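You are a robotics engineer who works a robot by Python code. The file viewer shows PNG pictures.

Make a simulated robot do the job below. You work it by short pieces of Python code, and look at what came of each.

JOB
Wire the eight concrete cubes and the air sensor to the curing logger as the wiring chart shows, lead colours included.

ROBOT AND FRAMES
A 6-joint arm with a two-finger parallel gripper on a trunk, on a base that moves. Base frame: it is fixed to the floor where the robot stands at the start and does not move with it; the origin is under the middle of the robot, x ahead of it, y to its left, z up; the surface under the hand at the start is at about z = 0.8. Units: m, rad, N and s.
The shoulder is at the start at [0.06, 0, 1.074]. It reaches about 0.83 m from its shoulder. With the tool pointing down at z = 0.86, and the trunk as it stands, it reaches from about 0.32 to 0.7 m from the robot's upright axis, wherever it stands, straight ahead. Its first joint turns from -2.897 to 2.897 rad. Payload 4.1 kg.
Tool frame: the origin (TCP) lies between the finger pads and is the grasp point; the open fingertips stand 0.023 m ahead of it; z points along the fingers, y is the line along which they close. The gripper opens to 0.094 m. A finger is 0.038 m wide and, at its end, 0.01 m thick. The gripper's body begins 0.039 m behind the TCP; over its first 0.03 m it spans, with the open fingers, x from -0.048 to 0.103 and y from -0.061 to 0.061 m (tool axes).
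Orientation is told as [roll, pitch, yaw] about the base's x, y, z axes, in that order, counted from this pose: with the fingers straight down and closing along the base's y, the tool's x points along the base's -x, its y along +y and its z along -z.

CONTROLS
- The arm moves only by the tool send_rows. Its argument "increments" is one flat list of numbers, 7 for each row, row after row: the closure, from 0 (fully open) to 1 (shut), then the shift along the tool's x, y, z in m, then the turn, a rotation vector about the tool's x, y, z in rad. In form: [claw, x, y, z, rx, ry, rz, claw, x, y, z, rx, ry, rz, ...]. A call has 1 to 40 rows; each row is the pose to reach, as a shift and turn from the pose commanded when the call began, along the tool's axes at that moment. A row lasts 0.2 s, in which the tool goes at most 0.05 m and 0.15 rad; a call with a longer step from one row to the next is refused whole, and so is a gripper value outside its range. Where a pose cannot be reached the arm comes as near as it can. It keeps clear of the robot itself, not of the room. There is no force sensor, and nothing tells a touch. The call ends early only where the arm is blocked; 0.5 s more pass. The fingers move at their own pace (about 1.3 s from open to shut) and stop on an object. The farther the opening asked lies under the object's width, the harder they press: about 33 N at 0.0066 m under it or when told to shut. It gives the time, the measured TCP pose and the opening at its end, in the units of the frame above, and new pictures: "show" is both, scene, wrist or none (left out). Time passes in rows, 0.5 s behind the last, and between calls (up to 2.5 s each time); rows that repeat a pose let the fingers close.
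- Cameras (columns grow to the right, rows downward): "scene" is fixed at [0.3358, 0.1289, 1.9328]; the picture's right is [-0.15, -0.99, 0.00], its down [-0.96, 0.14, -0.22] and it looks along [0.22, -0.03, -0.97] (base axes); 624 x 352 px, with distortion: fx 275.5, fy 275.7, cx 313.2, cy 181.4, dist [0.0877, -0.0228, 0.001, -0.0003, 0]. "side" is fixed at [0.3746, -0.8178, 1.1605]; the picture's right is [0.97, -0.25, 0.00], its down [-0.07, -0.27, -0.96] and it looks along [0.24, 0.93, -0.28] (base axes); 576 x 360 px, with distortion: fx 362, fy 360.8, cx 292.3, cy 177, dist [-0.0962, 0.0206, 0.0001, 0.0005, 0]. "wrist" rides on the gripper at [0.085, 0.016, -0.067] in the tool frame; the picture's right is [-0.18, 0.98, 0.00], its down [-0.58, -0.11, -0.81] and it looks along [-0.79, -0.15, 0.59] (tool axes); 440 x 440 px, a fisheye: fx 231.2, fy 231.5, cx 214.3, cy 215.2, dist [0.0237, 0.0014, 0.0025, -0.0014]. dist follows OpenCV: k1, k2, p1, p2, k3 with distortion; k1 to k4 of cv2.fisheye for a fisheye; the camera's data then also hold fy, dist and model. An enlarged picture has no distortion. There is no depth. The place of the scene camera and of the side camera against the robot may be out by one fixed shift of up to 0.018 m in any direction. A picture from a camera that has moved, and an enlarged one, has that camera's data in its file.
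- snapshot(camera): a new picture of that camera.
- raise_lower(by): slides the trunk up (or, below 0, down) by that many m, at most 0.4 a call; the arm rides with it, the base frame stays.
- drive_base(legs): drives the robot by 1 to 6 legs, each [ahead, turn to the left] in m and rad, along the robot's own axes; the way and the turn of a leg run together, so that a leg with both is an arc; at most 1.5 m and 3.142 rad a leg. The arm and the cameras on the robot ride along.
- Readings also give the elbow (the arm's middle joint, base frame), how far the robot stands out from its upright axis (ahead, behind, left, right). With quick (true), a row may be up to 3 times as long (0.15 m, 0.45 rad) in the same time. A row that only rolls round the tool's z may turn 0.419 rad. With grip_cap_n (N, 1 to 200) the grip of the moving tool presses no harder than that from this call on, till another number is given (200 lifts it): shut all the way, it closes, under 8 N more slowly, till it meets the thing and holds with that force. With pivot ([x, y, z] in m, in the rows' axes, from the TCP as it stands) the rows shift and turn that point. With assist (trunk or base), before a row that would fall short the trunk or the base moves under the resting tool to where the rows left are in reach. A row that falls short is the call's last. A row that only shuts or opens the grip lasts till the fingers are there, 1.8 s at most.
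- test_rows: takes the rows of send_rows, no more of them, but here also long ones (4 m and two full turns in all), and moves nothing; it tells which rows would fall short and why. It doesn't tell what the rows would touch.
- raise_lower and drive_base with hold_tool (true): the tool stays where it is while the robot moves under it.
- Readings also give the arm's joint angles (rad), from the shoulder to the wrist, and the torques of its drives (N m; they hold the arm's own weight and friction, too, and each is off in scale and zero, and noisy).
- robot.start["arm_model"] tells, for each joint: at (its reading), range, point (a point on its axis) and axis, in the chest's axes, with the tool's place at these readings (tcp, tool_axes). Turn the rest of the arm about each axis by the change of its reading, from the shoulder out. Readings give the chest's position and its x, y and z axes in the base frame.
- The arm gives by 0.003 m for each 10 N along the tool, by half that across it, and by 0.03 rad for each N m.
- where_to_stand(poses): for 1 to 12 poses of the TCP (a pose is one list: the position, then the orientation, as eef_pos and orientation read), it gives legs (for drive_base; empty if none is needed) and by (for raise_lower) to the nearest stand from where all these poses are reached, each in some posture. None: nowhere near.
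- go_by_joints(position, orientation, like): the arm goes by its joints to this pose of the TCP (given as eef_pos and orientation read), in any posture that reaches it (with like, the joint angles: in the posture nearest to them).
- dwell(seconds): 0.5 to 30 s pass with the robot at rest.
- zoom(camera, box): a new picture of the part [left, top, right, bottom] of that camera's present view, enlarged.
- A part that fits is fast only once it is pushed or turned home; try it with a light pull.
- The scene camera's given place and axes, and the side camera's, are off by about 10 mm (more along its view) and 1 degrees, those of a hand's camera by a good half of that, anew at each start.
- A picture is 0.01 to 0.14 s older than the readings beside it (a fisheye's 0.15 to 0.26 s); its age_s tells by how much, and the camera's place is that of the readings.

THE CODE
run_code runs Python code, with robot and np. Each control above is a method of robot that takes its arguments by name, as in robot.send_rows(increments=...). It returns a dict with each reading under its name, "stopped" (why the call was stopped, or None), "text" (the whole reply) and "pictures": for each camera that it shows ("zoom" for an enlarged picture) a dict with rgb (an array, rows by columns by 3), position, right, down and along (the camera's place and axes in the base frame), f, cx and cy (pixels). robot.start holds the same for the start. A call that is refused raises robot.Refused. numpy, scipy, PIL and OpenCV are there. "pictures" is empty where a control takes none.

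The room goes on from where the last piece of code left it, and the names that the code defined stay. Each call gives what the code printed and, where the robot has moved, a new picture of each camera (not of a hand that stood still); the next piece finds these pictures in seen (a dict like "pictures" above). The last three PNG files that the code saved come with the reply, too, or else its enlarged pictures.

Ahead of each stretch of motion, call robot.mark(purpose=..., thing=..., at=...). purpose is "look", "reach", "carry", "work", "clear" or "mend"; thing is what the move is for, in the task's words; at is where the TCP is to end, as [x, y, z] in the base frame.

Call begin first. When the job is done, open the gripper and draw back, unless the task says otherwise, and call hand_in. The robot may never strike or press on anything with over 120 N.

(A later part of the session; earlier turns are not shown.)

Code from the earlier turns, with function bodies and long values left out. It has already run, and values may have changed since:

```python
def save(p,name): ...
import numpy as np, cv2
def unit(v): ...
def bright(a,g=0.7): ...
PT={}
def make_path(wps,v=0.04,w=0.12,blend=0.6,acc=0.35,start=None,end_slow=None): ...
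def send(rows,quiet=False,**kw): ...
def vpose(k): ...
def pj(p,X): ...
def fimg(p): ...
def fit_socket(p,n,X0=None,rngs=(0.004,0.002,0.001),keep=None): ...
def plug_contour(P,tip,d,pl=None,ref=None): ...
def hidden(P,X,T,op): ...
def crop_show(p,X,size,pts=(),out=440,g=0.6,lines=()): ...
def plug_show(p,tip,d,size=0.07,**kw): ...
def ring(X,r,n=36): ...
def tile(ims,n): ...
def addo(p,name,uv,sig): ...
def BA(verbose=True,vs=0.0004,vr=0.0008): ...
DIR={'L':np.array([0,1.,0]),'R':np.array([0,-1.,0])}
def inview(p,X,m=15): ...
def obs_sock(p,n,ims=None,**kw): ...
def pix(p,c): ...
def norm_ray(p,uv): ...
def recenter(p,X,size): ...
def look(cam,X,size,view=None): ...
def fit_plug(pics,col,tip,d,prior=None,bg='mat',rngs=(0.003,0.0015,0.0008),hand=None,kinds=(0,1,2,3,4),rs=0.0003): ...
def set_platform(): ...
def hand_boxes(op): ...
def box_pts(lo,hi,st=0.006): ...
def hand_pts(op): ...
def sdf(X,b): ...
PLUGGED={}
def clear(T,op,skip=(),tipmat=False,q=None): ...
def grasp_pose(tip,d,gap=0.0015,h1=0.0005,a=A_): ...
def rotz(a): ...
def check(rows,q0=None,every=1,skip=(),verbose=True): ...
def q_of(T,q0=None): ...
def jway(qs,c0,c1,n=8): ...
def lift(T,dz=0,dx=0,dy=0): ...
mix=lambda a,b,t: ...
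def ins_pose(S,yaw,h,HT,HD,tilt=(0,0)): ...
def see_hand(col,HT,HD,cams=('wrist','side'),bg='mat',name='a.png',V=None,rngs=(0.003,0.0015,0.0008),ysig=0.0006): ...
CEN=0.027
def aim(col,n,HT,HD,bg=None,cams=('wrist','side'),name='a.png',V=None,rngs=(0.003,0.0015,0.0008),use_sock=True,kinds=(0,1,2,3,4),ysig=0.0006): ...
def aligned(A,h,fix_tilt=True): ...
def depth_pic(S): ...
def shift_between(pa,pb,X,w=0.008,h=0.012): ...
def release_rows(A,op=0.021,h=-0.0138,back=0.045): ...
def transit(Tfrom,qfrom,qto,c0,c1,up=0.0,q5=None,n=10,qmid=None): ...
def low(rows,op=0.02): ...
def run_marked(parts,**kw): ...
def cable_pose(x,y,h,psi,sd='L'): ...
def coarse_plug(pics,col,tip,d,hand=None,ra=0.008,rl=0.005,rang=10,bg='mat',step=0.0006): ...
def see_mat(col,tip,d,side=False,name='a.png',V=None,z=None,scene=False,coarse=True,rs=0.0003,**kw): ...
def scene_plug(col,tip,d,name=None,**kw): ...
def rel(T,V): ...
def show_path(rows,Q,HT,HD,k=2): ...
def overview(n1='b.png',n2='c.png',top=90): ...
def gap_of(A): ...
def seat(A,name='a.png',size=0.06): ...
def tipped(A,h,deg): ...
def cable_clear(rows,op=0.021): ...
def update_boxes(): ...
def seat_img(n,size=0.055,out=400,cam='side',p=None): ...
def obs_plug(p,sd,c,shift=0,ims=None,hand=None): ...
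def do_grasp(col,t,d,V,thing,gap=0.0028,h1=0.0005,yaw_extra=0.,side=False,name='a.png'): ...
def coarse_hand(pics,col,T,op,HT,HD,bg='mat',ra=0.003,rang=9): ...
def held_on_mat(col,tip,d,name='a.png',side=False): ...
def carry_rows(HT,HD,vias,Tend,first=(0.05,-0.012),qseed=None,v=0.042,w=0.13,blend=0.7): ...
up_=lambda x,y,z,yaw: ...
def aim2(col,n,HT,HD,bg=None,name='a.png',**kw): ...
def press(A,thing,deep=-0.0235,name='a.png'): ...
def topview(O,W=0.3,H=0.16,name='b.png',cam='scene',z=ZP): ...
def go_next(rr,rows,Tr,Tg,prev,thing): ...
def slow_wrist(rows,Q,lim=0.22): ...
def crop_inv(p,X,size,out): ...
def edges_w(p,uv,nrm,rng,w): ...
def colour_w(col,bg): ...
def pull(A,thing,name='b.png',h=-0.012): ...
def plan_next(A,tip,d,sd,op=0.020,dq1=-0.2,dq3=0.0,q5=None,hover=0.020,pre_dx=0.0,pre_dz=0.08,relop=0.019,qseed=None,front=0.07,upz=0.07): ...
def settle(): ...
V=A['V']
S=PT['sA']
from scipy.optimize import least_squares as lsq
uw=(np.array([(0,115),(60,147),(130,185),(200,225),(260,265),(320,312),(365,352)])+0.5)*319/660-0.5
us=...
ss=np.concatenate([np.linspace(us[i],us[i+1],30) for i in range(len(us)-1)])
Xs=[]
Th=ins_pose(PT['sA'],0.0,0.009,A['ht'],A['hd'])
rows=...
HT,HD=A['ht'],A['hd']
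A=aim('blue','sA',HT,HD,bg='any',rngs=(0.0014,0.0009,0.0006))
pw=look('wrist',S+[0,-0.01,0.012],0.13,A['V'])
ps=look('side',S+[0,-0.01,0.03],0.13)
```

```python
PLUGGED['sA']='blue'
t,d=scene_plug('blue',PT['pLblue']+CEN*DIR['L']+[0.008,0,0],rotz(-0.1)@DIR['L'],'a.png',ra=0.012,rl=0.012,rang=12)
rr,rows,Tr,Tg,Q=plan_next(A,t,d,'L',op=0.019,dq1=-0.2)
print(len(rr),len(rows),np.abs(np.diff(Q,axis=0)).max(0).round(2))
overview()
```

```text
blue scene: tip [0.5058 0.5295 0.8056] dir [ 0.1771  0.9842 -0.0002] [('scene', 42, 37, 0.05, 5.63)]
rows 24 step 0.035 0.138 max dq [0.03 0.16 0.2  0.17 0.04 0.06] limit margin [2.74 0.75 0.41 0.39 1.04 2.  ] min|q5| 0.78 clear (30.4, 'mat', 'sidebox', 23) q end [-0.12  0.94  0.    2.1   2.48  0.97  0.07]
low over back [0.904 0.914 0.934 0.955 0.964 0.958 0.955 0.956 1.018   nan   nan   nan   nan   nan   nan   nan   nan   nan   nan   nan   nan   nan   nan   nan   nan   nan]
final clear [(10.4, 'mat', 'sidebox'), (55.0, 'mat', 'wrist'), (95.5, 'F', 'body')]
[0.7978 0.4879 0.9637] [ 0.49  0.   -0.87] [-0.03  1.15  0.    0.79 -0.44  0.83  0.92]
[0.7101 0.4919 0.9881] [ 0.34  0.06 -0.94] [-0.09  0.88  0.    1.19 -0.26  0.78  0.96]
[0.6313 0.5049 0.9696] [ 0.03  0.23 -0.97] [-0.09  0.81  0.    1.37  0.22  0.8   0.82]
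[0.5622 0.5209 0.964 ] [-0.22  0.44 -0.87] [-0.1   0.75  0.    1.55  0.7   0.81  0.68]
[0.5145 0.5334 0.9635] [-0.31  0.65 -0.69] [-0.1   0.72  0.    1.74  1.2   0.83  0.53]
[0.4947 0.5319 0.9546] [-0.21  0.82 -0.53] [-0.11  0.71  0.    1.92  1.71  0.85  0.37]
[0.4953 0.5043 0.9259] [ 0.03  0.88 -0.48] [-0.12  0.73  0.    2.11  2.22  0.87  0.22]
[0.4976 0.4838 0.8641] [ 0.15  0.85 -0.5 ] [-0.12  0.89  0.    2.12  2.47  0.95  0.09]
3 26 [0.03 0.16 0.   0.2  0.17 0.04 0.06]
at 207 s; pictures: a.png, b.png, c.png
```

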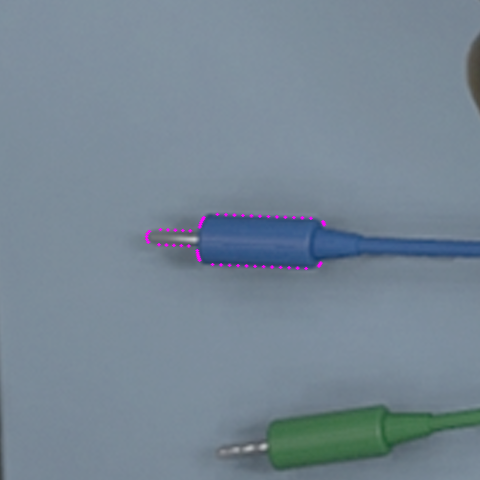

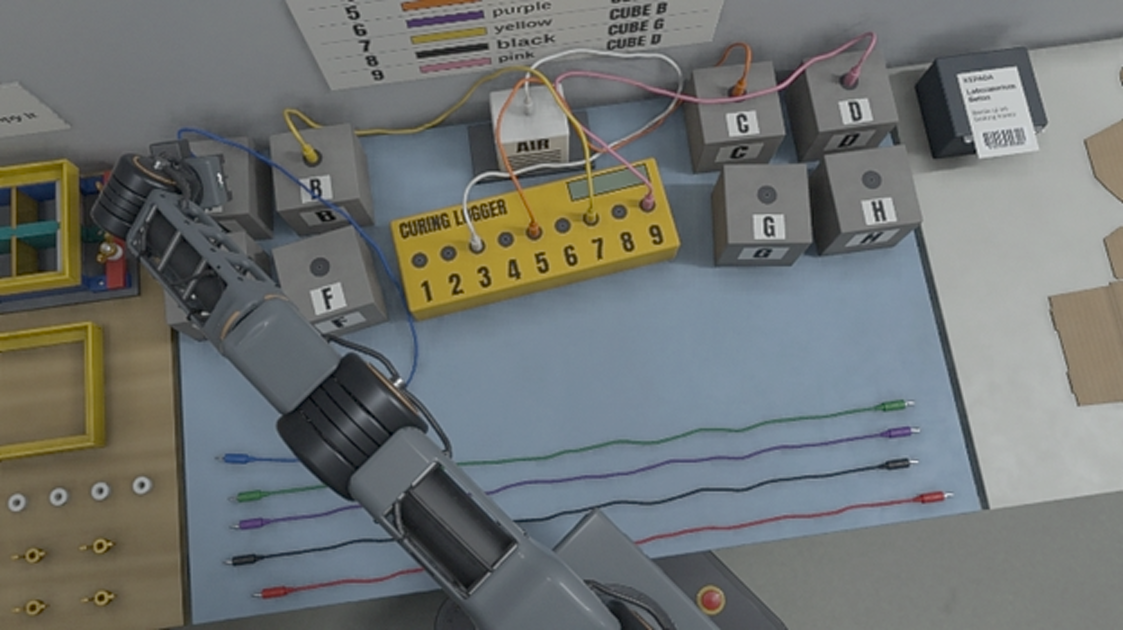

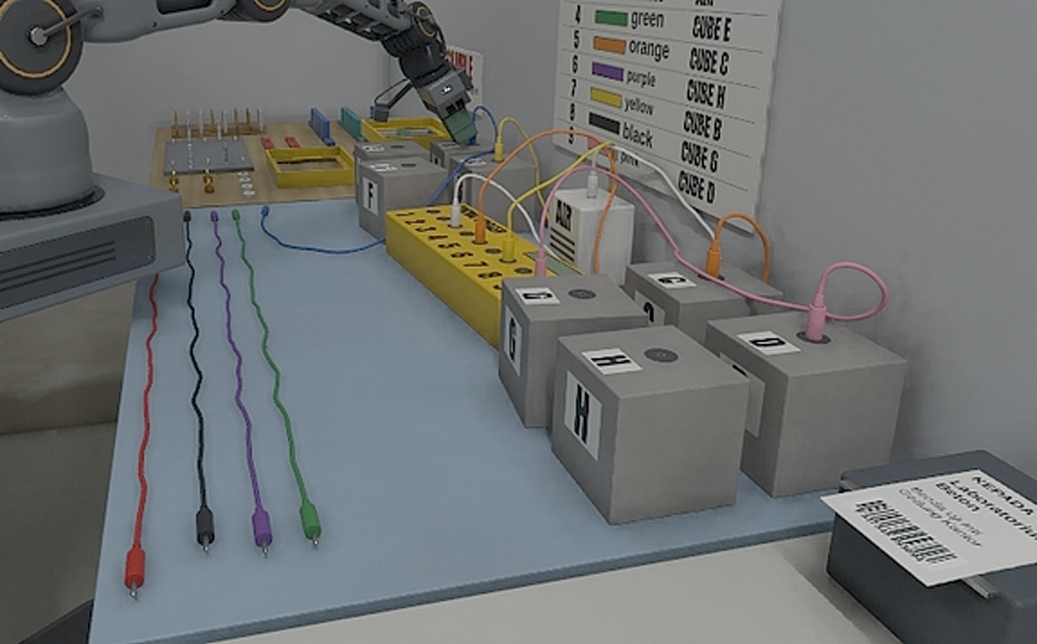

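```python
go_next(rr,rows,Tr,Tg,'blue plug in cube A','blue lead, free plug')
settle()
t,d,V=see_mat('blue',t,d)
save(seat_img('sA'),'b.png')
```

```text
t 208.0 rows 3 pos [0.8179 0.4857 0.9311] err mm [ 0.  -2.2 -0.4] rot err deg [-0.04  0.12 -0.17] open 0.0193 
  q [-0.01, 1.309, 0.0, 0.59, -0.408, 0.866, 0.869] tau [0.13, -22.24, 0.46, -8.63, -0.3, -0.32, -0.16] chest z 1.1146
t 213.7 rows 26 pos [0.497  0.4818 0.849 ] err mm [-0.6 -2.   0.5] rot err deg [-0.06 -0.25  0.18] open 0.0193 
  q [-0.117, 0.939, 0.0, 2.103, 2.475, 0.969, 0.065] tau [-0.08, -15.93, 0.34, -2.57, -0.01, 0.91, -0.09] chest z 1.1146
tip [0.5071 0.5284 0.8056] dir [0.1796 0.9837 0.0008] [('wrist', 36, 36, 0.05, 5.77)] 
 in tool: tip [-13.4   1.3  63. ] dir [0.4998 0.0063 0.8661] pose-cmd [-0.4 -2.4  0.2]
at 214 s; pictures: scene, wrist, side, a.png, b.png
```

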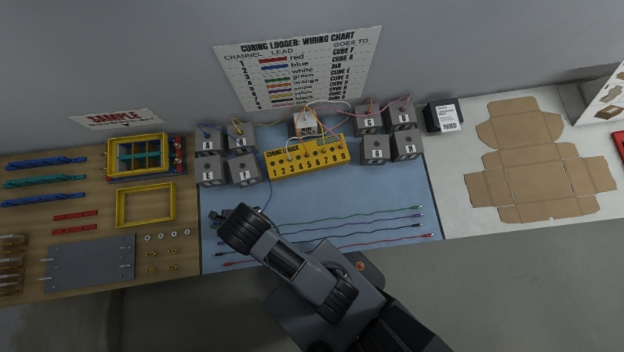

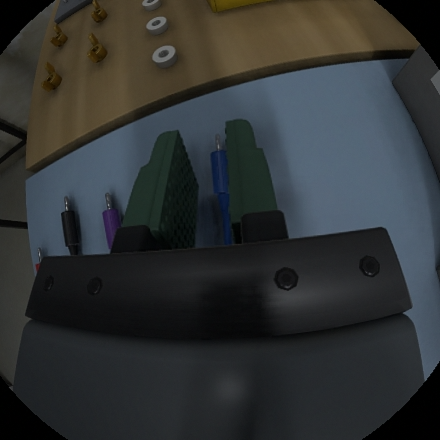

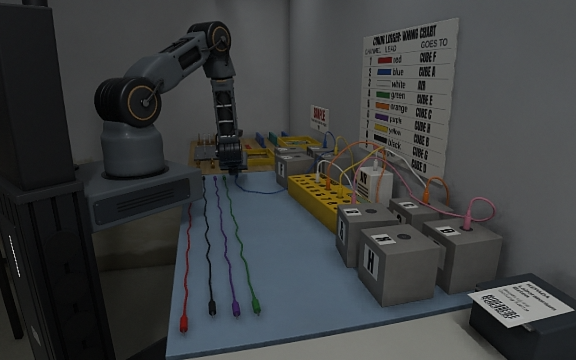

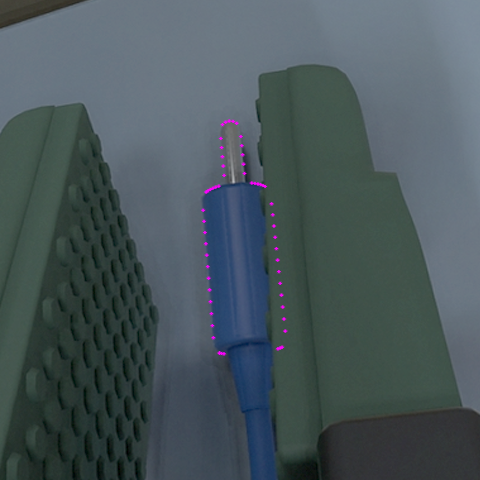

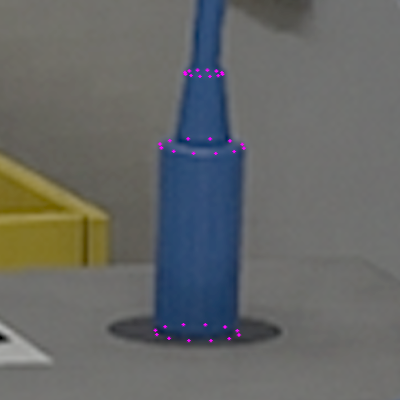

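```python
HT,HD=do_grasp('blue',t,d,V,'blue lead, free plug')
HD0=unit([0.5,0.5*HD[1],0.866])
for yaw in (-0.25,-0.15,0.62):
    T_=ins_pose(PT['s2'],yaw,-0.014,HT,HD0); print(yaw,clear(T_,0.02,skip=['s2']),q_of(T_,[0.4,0.6,0,2.0,-1.6*np.sign(yaw),-0.3,1.3*np.sign(yaw)]).round(2))
Th=ins_pose(PT['s2'],-0.15,0.012,HT,HD0)
rows,Q=carry_rows(HT,HD0,[(0.2,0.0,-0.02),up_(0.61,0.38,1.15,0.35),up_(0.72,0.28,1.21,0.05),up_(0.77,0.235,1.16,-0.12),up_(0.75,0.222,1.02,-0.15)],Th)
show_path(rows,Q,HT,HD0,2); print(len(rows),np.abs(np.diff(Q,axis=0)).max(0).round(2))
```

```text
clear [(10.4, 'mat', 'sidebox'), (55.0, 'mat', 'wrist'), (94.4, 'F', 'body')]
t 215.9 rows 6 pos [0.4985 0.4827 0.8287] err mm [-0.5 -1.9  0.4] rot err deg [-0.01  0.03  0.13] open 0.0104 
  q [-0.117, 1.005, 0.0, 2.063, 2.487, 0.988, 0.052] tau [0.08, -16.02, 0.3, -2.59, 0.0, 0.99, -0.1] chest z 1.1145
[('wrist', 22, 22, 0.06, 5.83)] in tool: tip [ 4.2  0.4 51.9] dir [0.4992 0.0119 0.8664] gap 3.5 pose-cmd [-0.7 -2.  -0.4]
-0.25 [(3.6, 'logger', 'tip+'), (9.3, 's3', 'tip-'), (31.8, 'F', 'body')] [ 0.27  0.68  0.    2.    1.63 -0.3  -1.08]
-0.15 [(3.6, 'logger', 'tip+'), (9.1, 's3', 'tip-'), (35.9, 'F', 'body')] [ 0.3   0.67  0.    2.03  1.47 -0.25 -1.03]
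0.62 [(3.6, 'logger', 'tip+'), (4.4, 's3', 'fin-'), (48.1, 's5', 'body')] [ 0.51  0.67  0.    2.03 -1.41 -0.23  0.98]
rows 39 step 0.042 0.13 max dq [0.08 0.11 0.1  0.26 0.11 0.28] limit margin [2.55 1.05 0.37 0.37 1.02 1.12] min|q5| 0.25 clear (22.9, 's3', 'tip-', 38) q end [ 0.3   0.6   0.    2.04 -1.45  0.25  1.88]
[0.507 0.531 0.809] [0.19 0.98 0.  ] [-0.12  1.    0.    2.06  2.49  0.98  0.06]
[0.499 0.531 0.849] [0.18 0.98 0.  ] [-0.14  0.86  0.    2.15  2.48  0.94  0.09]
[0.49  0.538 0.923] [0.06 1.   0.01] [-0.12  0.64  0.    2.2   2.26  0.85  0.23]
[0.473 0.539 0.975] [-0.16  0.99 -0.02] [-0.1   0.49  0.    2.19  1.93  0.8   0.33]
[0.461 0.531 1.003] [-0.34  0.93 -0.1 ] [-0.09  0.39  0.    2.16  1.64  0.77  0.39]
[0.457 0.516 1.019] [-0.48  0.85 -0.23] [-0.09  0.32  0.    2.13  1.36  0.76  0.43]
[0.462 0.498 1.031] [-0.56  0.73 -0.39] [-0.08  0.26  0.    2.09  1.09  0.75  0.46]
[0.477 0.477 1.043] [-0.57  0.6  -0.56] [-0.08  0.2   0.    2.05  0.82  0.75  0.48]
[0.499 0.454 1.057] [-0.52  0.46 -0.72] [-0.08  0.16  0.    2.01  0.56  0.76  0.5 ]
[0.529 0.431 1.076] [-0.41  0.32 -0.85] [-0.08  0.11  0.    1.96  0.3   0.76  0.51]
[0.563 0.408 1.104] [-0.25  0.18 -0.95] [-0.08  0.07  0.    1.92  0.05  0.77  0.53]
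[0.6   0.385 1.139] [-0.07  0.04 -1.  ] [-0.07  0.04  0.    1.87 -0.19  0.78  0.53]
[0.652 0.342 1.173] [-0.  0. -1.] [ 0.04  0.06  0.    1.76 -0.25  0.84  0.49]
[0.711 0.289 1.199] [-0. -0. -1.] [ 0.19  0.15  0.    1.58 -0.24  0.94  0.48]
[0.758 0.244 1.164] [-0.  0. -1.] [ 0.29  0.27  0.    1.53 -0.29  0.88  0.57]
[0.76  0.228 1.088] [-0.  0. -1.] [ 0.31  0.32  0.    1.69 -0.37  0.69  0.71]
[0.744 0.221 1.007] [ 0. -0. -1.] [ 0.31  0.39  0.    1.86 -0.54  0.49  0.91]
[0.718 0.215 0.929] [ 0. -0. -1.] [ 0.3   0.48  0.    2.01 -0.93  0.31  1.34]
[0.708 0.213 0.881] [ 0. -0. -1.] [ 0.3   0.58  0.    2.04 -1.36  0.25  1.79]
[0.708 0.213 0.872] [-0.  0. -1.] [ 0.3   0.6   0.    2.04 -1.45  0.25  1.88]
39 [0.08 0.11 0.   0.1  0.26 0.11 0.28]
at 216 s; pictures: scene, wrist, side, a.png
```

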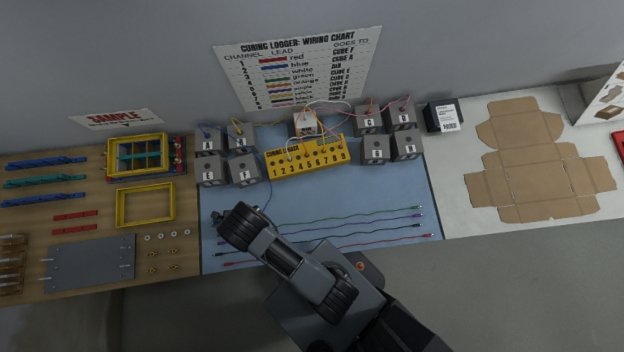

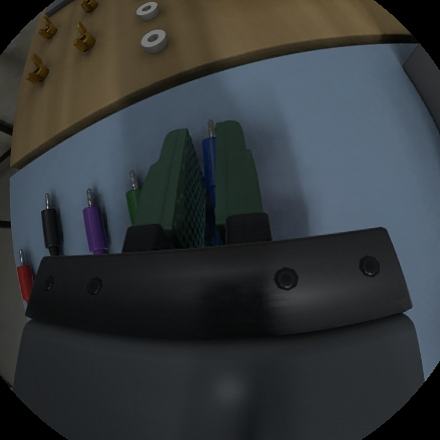

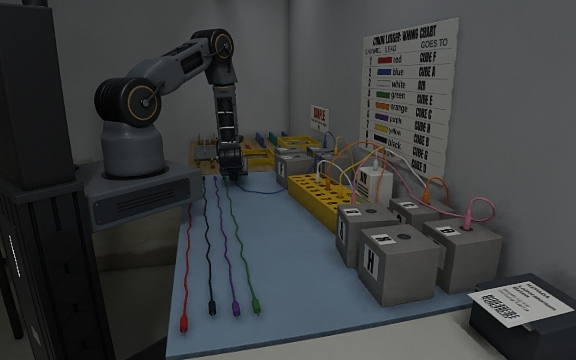

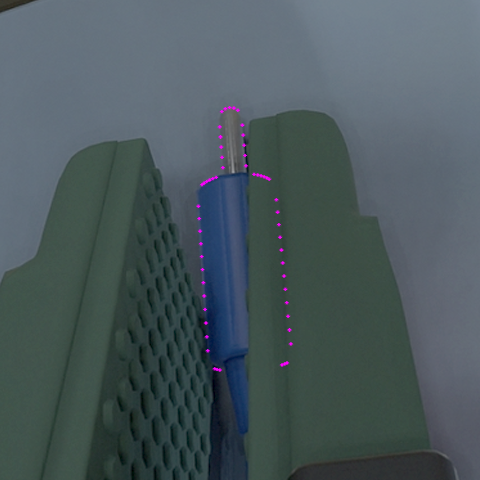

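```python
def aim3(col,n,HT,HD,name='a.png'):
    A=aim(col,n,HT,HD,bg='any',rngs=(0.0014,0.0009,0.0006),name=name); print('gap',round(gap_of(A)*1000,1)); return A
robot.mark(purpose='carry',thing='blue plug to logger channel 2',at=list(map(float,Th[0])))
send(rows); settle()
A=aim3('blue','s2',HT,HD)
overview()
```

```text
t 224.0 rows 39 pos [0.6852 0.2156 0.9189] err mm [-0.7 -0.9  0.1] rot err deg [-0.05  0.04  0.17] open 0.0104 
  q [0.302, 0.6, 0.0, 2.044, -1.454, 0.244, 1.883] tau [0.22, -14.94, 0.32, -5.66, -0.26, 0.13, -0.09] chest z 1.1145
socket n 72 r 10.09 rms 0.09 view shift [ 0.   0.7 -0.2]
tip-socket mm [-0.29 -0.58 11.78] dir [ 0.0103  0.0139 -0.9999] [('wrist', 22, 22, 0.04, 5.83), ('side', 26, 26, 0.06, 5.64)] 
 in tool: tip [ 4.1  0.6 51.8] dir [0.4919 0.0205 0.8704] pose-cmd [-0.3 -0.9 -0.3]
gap 3.5
at 225 s; pictures: scene, wrist, side, a.png, b.png, c.png
```

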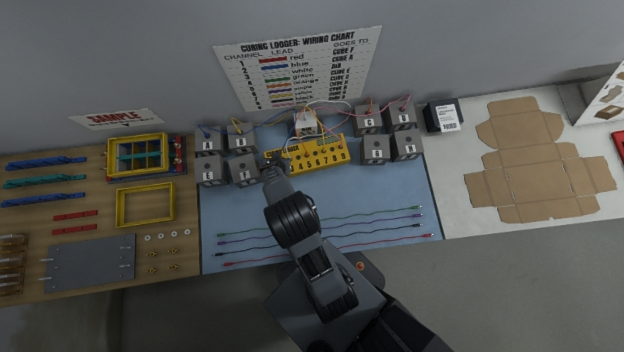

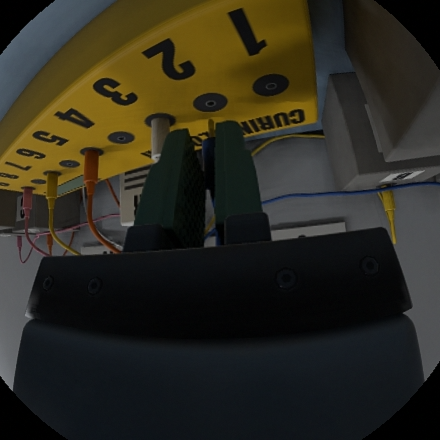

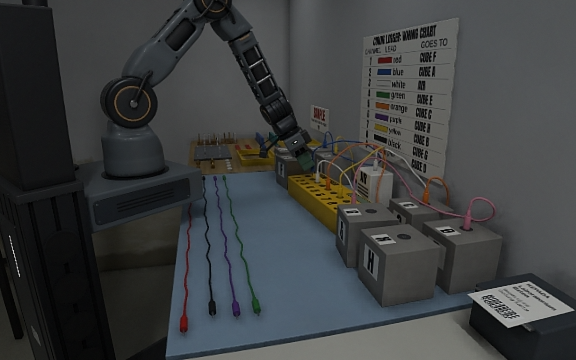

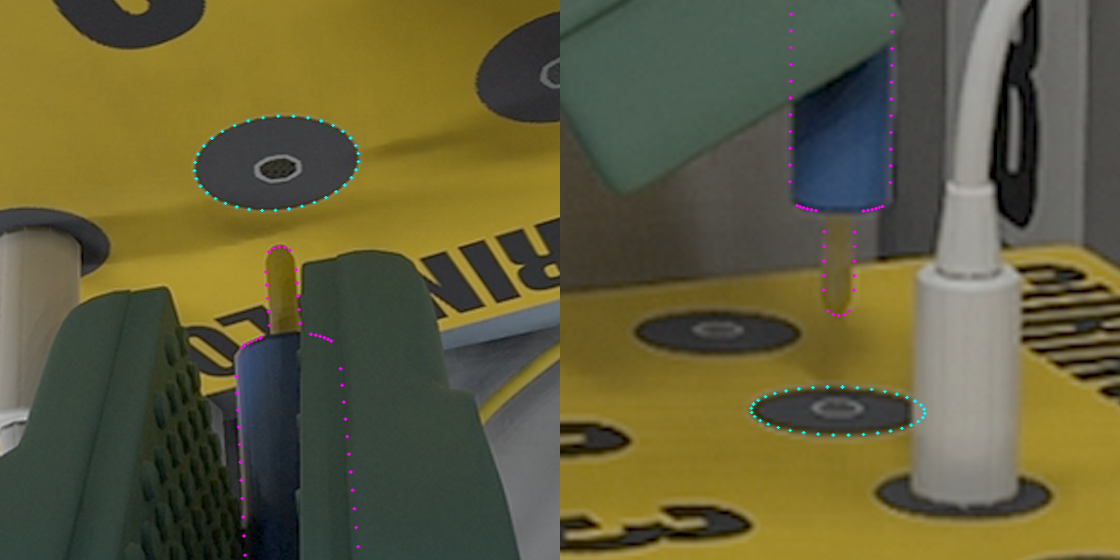

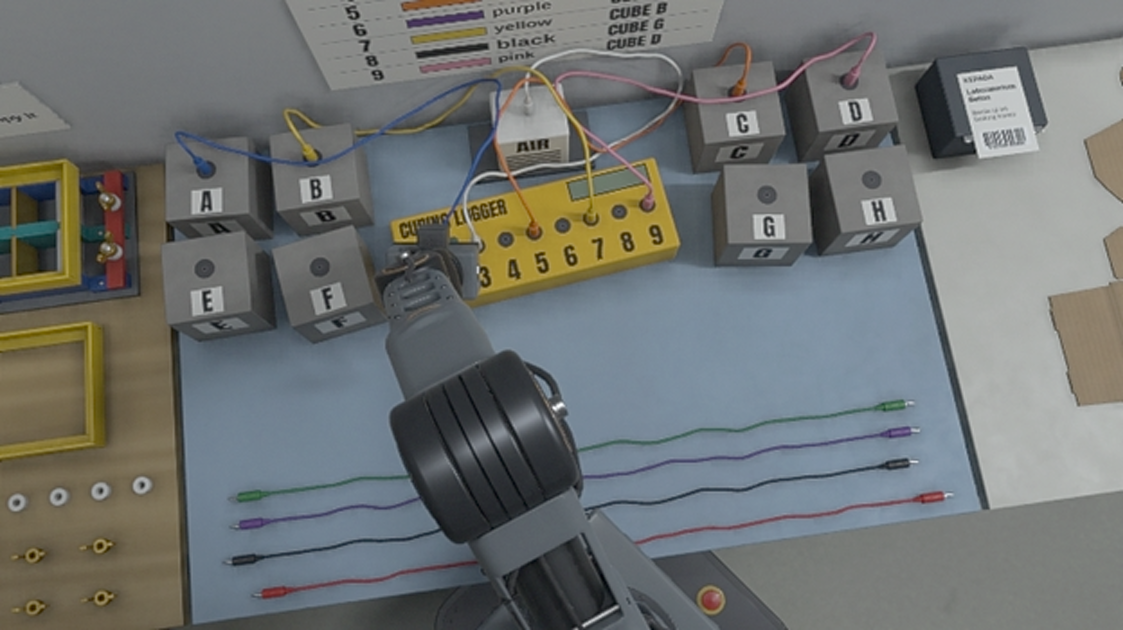

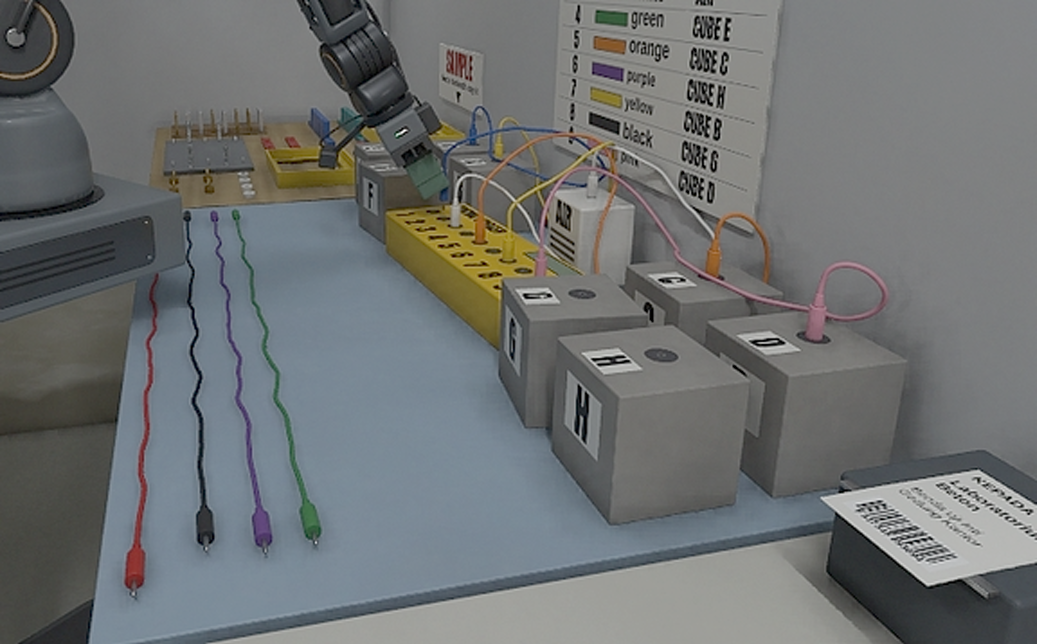

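```python
if press(A,'blue plug in channel 2',deep=-0.0225): pull(A,'blue plug in channel 2')
```

```text
t 226.0 rows 6 pos [0.6867 0.2168 0.9029] err mm [-0.  -0.9  2.8] rot err deg [ 0.28 -0.3   0.12] open 0.0104 
  q [0.295, 0.649, 0.0, 2.025, -1.527, 0.255, 1.962] tau [-0.22, -12.82, 0.46, -4.57, -0.16, 0.08, -0.1] chest z 1.1137
lag at entry 3.0
t 227.3 rows 5 pos [0.6855 0.2169 0.8927] err mm [-1.2 -0.8  8.1] rot err deg [ 0.03 -0.97 -0.03] open 0.0104 
  q [0.293, 0.679, 0.0, 2.021, -1.663, 0.262, 2.103] tau [-0.63, -6.98, 0.4, -1.74, 0.09, -0.69, -0.13] chest z 1.1138
tip by hand pose, rel socket [ -0.3  -0.6 -13.6]
t 228.2 rows 4 pos [0.6868 0.2171 0.8935] err mm [ 0.1 -0.6 -1.6] rot err deg [0.1  0.24 0.09] open 0.0104 
  q [0.297, 0.672, 0.0, 2.018, -1.569, 0.251, 2.004] tau [0.43, -17.34, 0.43, -6.63, -0.3, 0.32, -0.08] chest z 1.1125
tip by hand pose, rel socket [ -0.2  -0.1 -13.7]
rose in pull 0.8
at 228 s; pictures: scene, wrist, side, a.png, b.png
```

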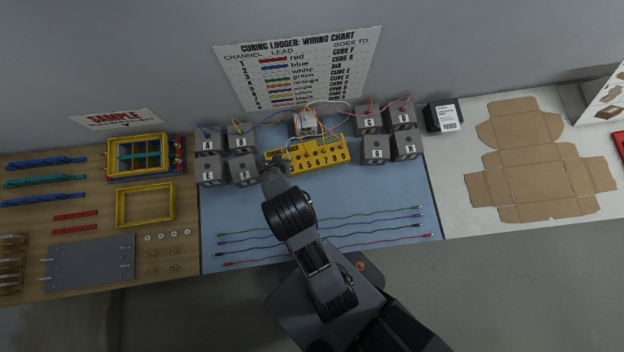

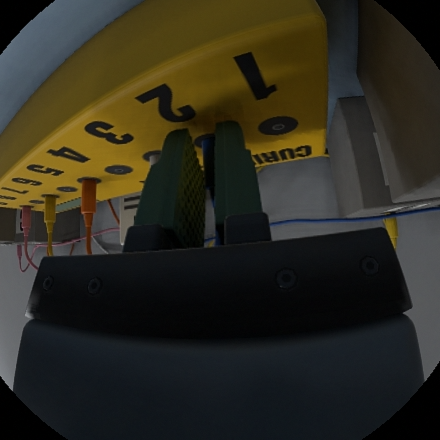

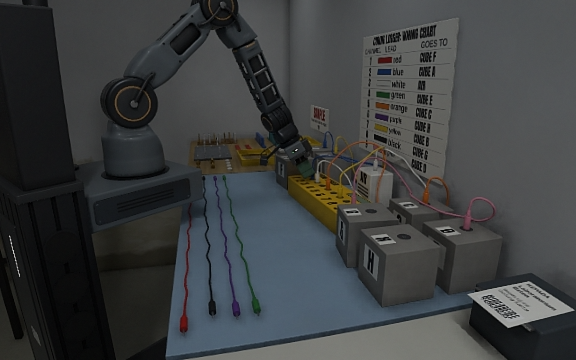

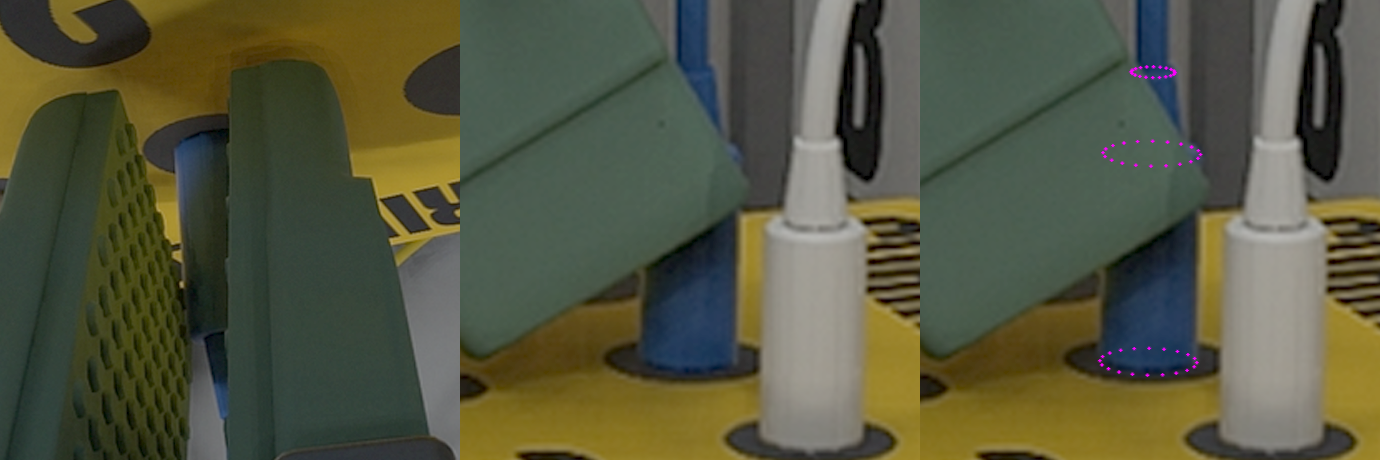

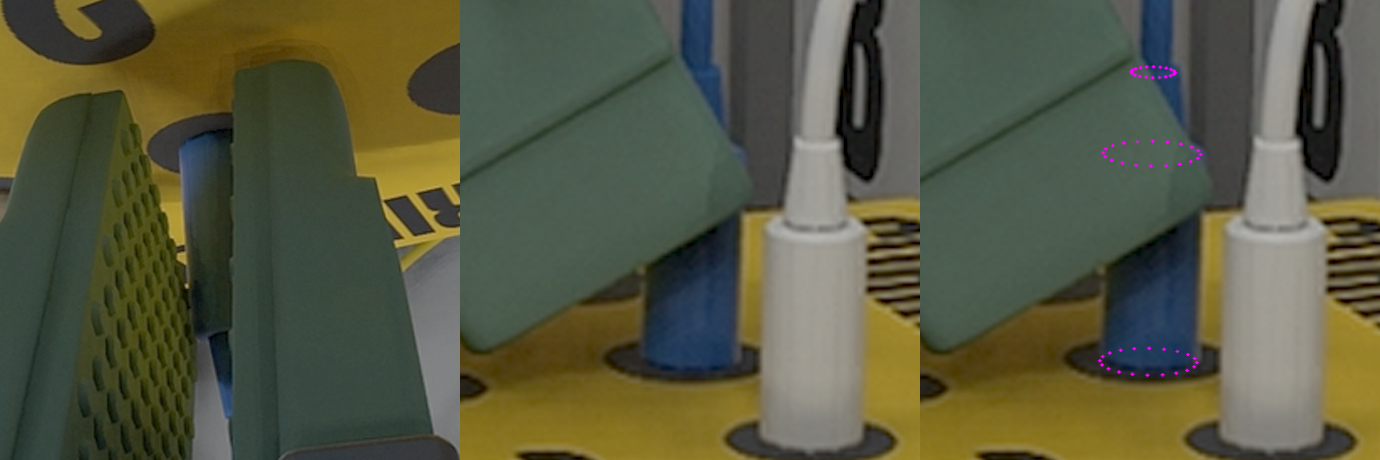

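```python
print(shift_between(A['pa'],A['pc'],PT['s2']+[0,0,0.001]))
PLUGGED['s2']='blue'
t,d=scene_plug('green',PT['pRgreen']+CEN*DIR['R'],DIR['R'],'a.png',ra=0.004,rl=0.004,rang=6)
rr,rows,Tr,Tg,Q=plan_next(A,t,d,'R',op=0.019,dq1=-0.3,dq3=0.2)
print(len(rr),len(rows),np.abs(np.diff(Q,axis=0)).max(0).round(2))
```

```text
(array([0.12, 0.  ]), 1.0)
green scene: tip [ 0.4553 -0.3305  0.8056] dir [ 0.0007 -1.     -0.0003] [('scene', 42, 38, 0.1, 5.4)]
rows 24 step 0.037 0.135 max dq [0.07 0.11 0.09 0.15 0.04 0.13] limit margin [1.45 1.13 0.21 0.54 0.99 1.  ] min|q5| 0.25 clear (27.0, 's3', 'tip-', 0) q end [ 1.42  0.93  0.    2.17 -2.32  1.02 -0.04]
low over back [0.865 0.878 0.902   nan   nan   nan   nan   nan   nan   nan   nan   nan   nan   nan   nan   nan   nan   nan   nan   nan   nan   nan   nan   nan   nan   nan]
final clear [(10.4, 'mat', 'sidebox'), (55.0, 'mat', 'wrist'), (141.4, 'G', 'wrist')]
[0.6688 0.2211 0.9239] [ 0.48 -0.09 -0.87] [ 0.27  0.56  0.    2.09 -1.42  0.27  1.88]
[0.6229 0.1801 0.9653] [ 0.48 -0.19 -0.86] [ 0.28  0.35  0.    2.28 -1.34  0.36  1.64]
[0.6209 0.0719 0.9681] [ 0.44 -0.39 -0.81] [ 0.5   0.35  0.    2.33 -1.52  0.47  1.3 ]
[ 0.6026 -0.0274  0.9669] [ 0.36 -0.57 -0.74] [ 0.71  0.37  0.    2.35 -1.69  0.58  0.96]
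[ 0.5717 -0.1155  0.9605] [ 0.26 -0.7  -0.66] [ 0.92  0.44  0.    2.35 -1.86  0.69  0.64]
[ 0.5302 -0.1932  0.9464] [ 0.15 -0.79 -0.59] [ 1.13  0.53  0.    2.33 -2.03  0.79  0.31]
[ 0.4787 -0.26    0.9213] [ 0.04 -0.85 -0.52] [ 1.33  0.66  0.    2.28 -2.2   0.9  -0.01]
[ 0.4552 -0.2841  0.8634] [ 0.   -0.87 -0.5 ] [ 1.42  0.88  0.    2.19 -2.31  1.   -0.06]
3 26 [0.07 0.11 0.   0.09 0.15 0.04 0.13]
at 228 s; pictures: a.png
```

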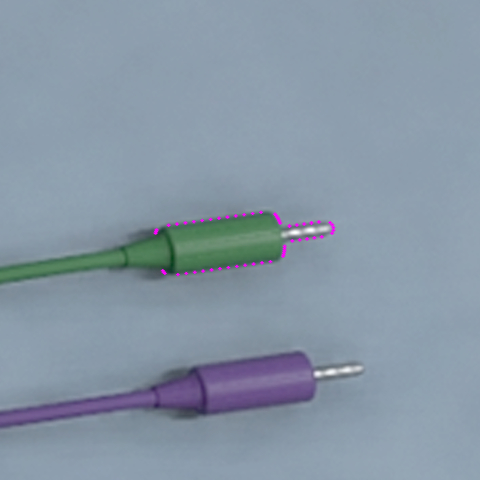

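```python
go_next(rr,rows,Tr,Tg,'blue plug in channel 2','green lead, right plug')
settle()
t,d,V=see_mat('green',t,d,side=True)
save(np.hstack([seat_img('s2'),seat_img('s3')]),'b.png')
```

```text
t 229.0 rows 3 pos [0.6869 0.2171 0.8937] err mm [ 0.2 -0.6  0.4] rot err deg [0.2  0.23 0.15] open 0.0183 
  q [0.297, 0.674, 0.0, 2.016, -1.567, 0.251, 2.002] tau [0.11, -15.23, 0.41, -4.86, -0.28, 0.26, -0.05] chest z 1.1128
t 234.5 rows 26 pos [ 0.4566 -0.2861  0.85  ] err mm [ 1.4 -2.   1.5] rot err deg [-0.1   0.17 -0.04] open 0.0183 
  q [1.419, 0.925, 0.0, 2.166, -2.318, 1.012, -0.047] tau [-0.13, -15.33, 0.3, -2.58, -0.06, 1.02, -0.06] chest z 1.1128
tip [ 0.4551 -0.3302  0.8055] dir [-0.0005 -1.      0.003 ] [('wrist', 36, 20, 0.14, 5.13), ('side', 57, 55, 0.08, 5.57)] 
 in tool: tip [-15.6   0.5  60.1] dir [0.5012 0.0004 0.8653] pose-cmd [ 0.4 -1.8  0.6]
at 235 s; pictures: scene, wrist, side, a.png, b.png
```

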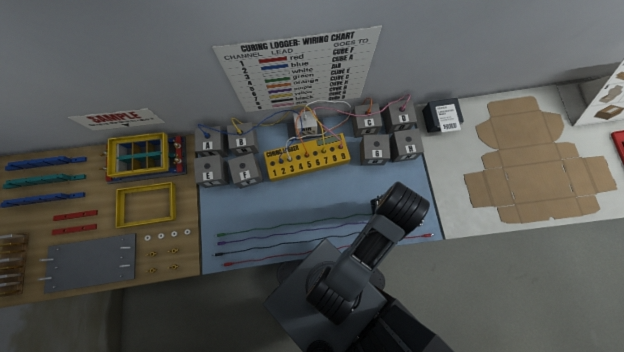

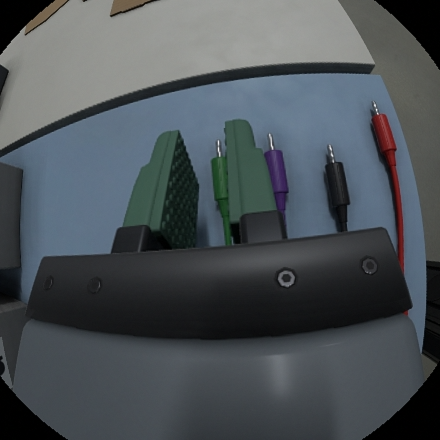

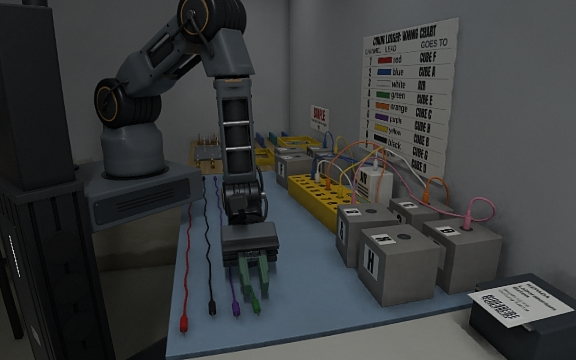

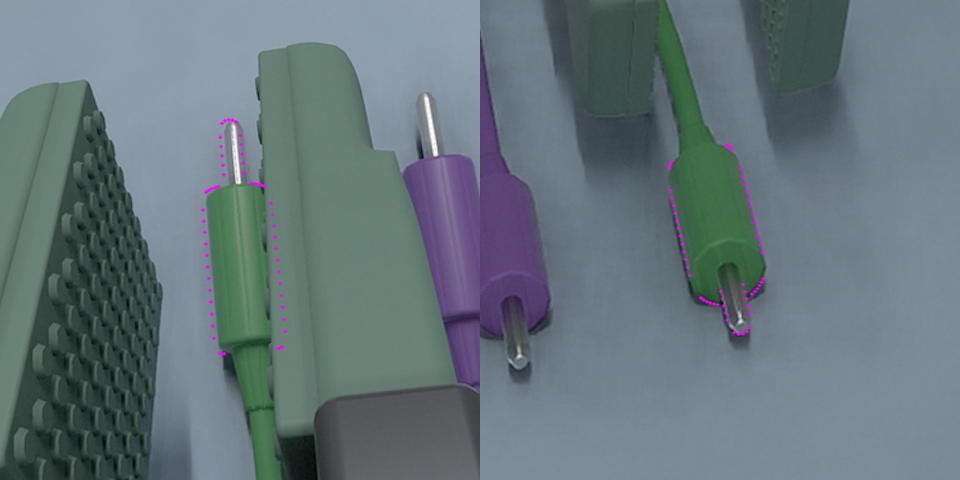

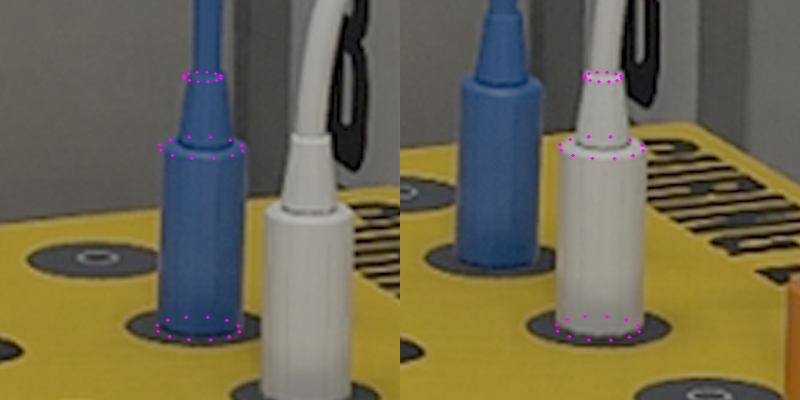

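```python
HT,HD=do_grasp('green',t,d,V,'green lead, right plug',gap=0.0032)
HD0=unit([0.5,0.5*HD[1],0.866])
Th=ins_pose(PT['sE'],0.05,0.012,HT,HD0)
print(clear(ins_pose(PT['sE'],0.05,-0.014,HT,HD0),0.02,skip=['sE']))
rows,Q=carry_rows(HT,HD0,[(0.2,0.05,0.08),up_(0.59,0.12,1.10,0.0),up_(0.615,0.33,1.08,0.05),up_(0.68,0.48,1.02,0.05)],Th)
show_path(rows,Q,HT,HD0,2); print(len(rows),np.abs(np.diff(Q,axis=0)).max(0).round(2))
```

```text
clear [(10.4, 'mat', 'sidebox'), (55.0, 'mat', 'wrist'), (141.4, 'G', 'wrist')]
t 236.7 rows 6 pos [ 0.4547 -0.2841  0.8287] err mm [-0.1 -1.7  0.6] rot err deg [-0.05  0.09  0.06] open 0.0101 
  q [1.417, 0.993, 0.0, 2.133, -2.332, 1.037, -0.016] tau [-0.15, -14.98, 0.55, -2.37, -0.04, 0.91, -0.15] chest z 1.1128
[('wrist', 20, 19, 0.02, 5.86)] in tool: tip [ 2.5 -0.3 51.8] dir [ 0.4982 -0.0057  0.867 ] gap 2.6 pose-cmd [-0.1 -1.8  1.2]
[(2.8, 'E', 'tip-'), (57.1, 'A', 'tip-'), (63.8, 'F', 'tip-')]
rows 36 step 0.043 0.132 max dq [0.13 0.12 0.14 0.18 0.03 0.2 ] limit margin [1.44 1.07 0.21 0.53 0.97 1.77] min|q5| 0.57 clear (28.8, 'E', 'tip-', 35) q end [-0.16  0.86  0.    1.37 -0.64  0.61  1.23]
[ 0.454 -0.328  0.807] [ 0. -1.  0.] [ 1.41  0.99  0.    2.14 -2.33  1.04 -0.01]
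[ 0.449 -0.327  0.848] [-0. -1.  0.] [ 1.42  0.85  0.    2.23 -2.31  1.01 -0.06]
[ 0.469 -0.305  0.917] [-0.06 -1.    0.02] [ 1.31  0.63  0.    2.29 -2.07  0.95 -0.18]
[ 0.493 -0.259  0.968] [-0.19 -0.98 -0.06] [ 1.16  0.42  0.    2.32 -1.72  0.88 -0.25]
[ 0.511 -0.208  0.993] [-0.28 -0.94 -0.2 ] [ 1.04  0.27  0.    2.33 -1.43  0.83 -0.24]
[ 0.526 -0.157  1.007] [-0.32 -0.87 -0.38] [ 0.94  0.15  0.    2.34 -1.18  0.78 -0.21]
[ 0.542 -0.105  1.019] [-0.32 -0.77 -0.56] [ 0.86  0.04  0.    2.35 -0.95  0.74 -0.16]
[ 0.557 -0.052  1.032] [-0.28 -0.63 -0.72] [ 0.78 -0.05  0.    2.35 -0.73  0.7  -0.1 ]
[0.571 0.002 1.048] [-0.21 -0.46 -0.86] [ 0.71 -0.13  0.    2.35 -0.52  0.67 -0.03]
[0.581 0.055 1.068] [-0.12 -0.27 -0.96] [ 0.64 -0.21  0.    2.35 -0.32  0.63  0.04]
[0.588 0.11  1.092] [-0.03 -0.06 -1.  ] [ 0.55 -0.28  0.    2.35 -0.15  0.59  0.15]
[0.598 0.184 1.094] [-0. -0. -1.] [ 0.32 -0.23  0.    2.31 -0.28  0.57  0.51]
[0.608 0.268 1.086] [ 0.  0. -1.] [ 0.09 -0.07  0.    2.18 -0.45  0.61  0.84]
[0.624 0.349 1.071] [ 0.  0. -1.] [-0.06  0.13  0.    2.   -0.53  0.65  1.03]
[0.655 0.421 1.043] [ 0. -0. -1.] [-0.14  0.38  0.    1.75 -0.56  0.69  1.12]
[0.687 0.479 1.003] [ 0.  0. -1.] [-0.18  0.62  0.    1.5  -0.56  0.71  1.15]
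[0.713 0.495 0.94 ] [ 0.  0. -1.] [-0.16  0.81  0.    1.38 -0.6   0.65  1.19]
[0.716 0.496 0.913] [ 0.  0. -1.] [-0.16  0.86  0.    1.37 -0.63  0.61  1.23]
36 [0.13 0.12 0.   0.14 0.18 0.03 0.2 ]
at 237 s; pictures: scene, wrist, side, a.png
```

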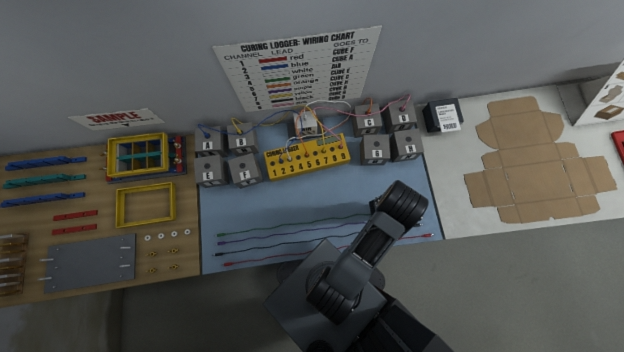

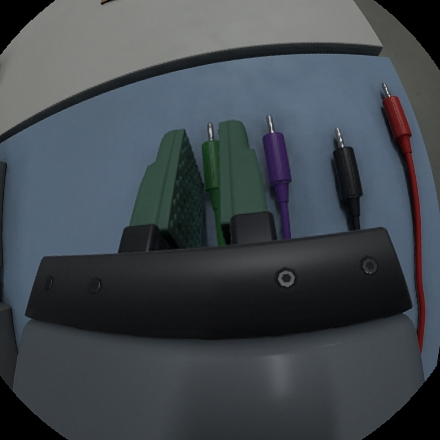

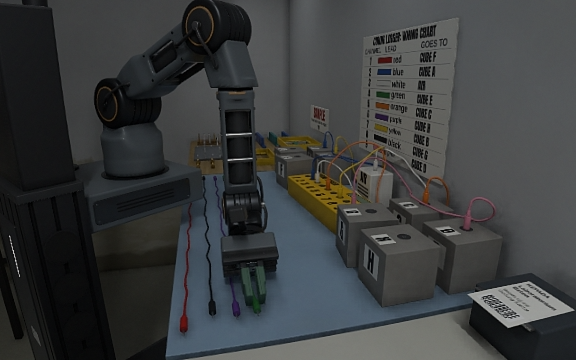

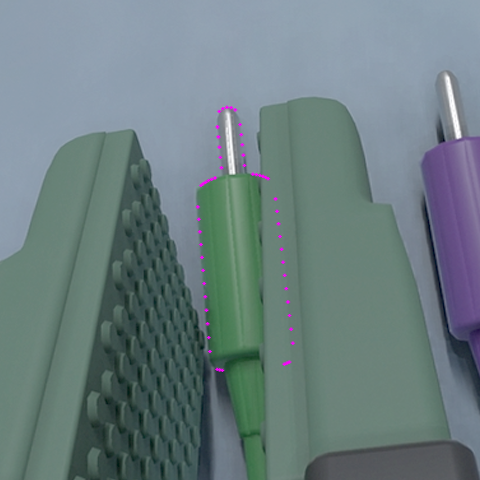

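```python
robot.mark(purpose='carry',thing='green plug to cube E',at=list(map(float,Th[0])))
send(rows); settle()
A=aim3('green','sE',HT,HD)
overview()
```

```text
t 244.3 rows 36 pos [0.6917 0.4927 0.9588] err mm [-0.4 -2.   1. ] rot err deg [-0.07  0.03  0.11] open 0.01 
  q [-0.155, 0.859, 0.0, 1.374, -0.637, 0.609, 1.227] tau [-0.08, -19.44, 0.42, -7.95, -0.3, -0.13, -0.15] chest z 1.1127
socket n 72 r 12.04 rms 0.06 view shift [-0.3  1.3 -0.6]
tip-socket mm [-1.91 -0.63 12.47] dir [-0.0074  0.0029 -1.    ] [('wrist', 19, 19, 0.03, 5.79), ('side', 22, 22, 0.07, 5.8)] 
 in tool: tip [ 3.1  0.2 50.7] dir [0.504  0.002  0.8637] pose-cmd [-0.7 -1.  -0. ]
gap 1.9
at 245 s; pictures: scene, wrist, side, a.png, b.png, c.png
```

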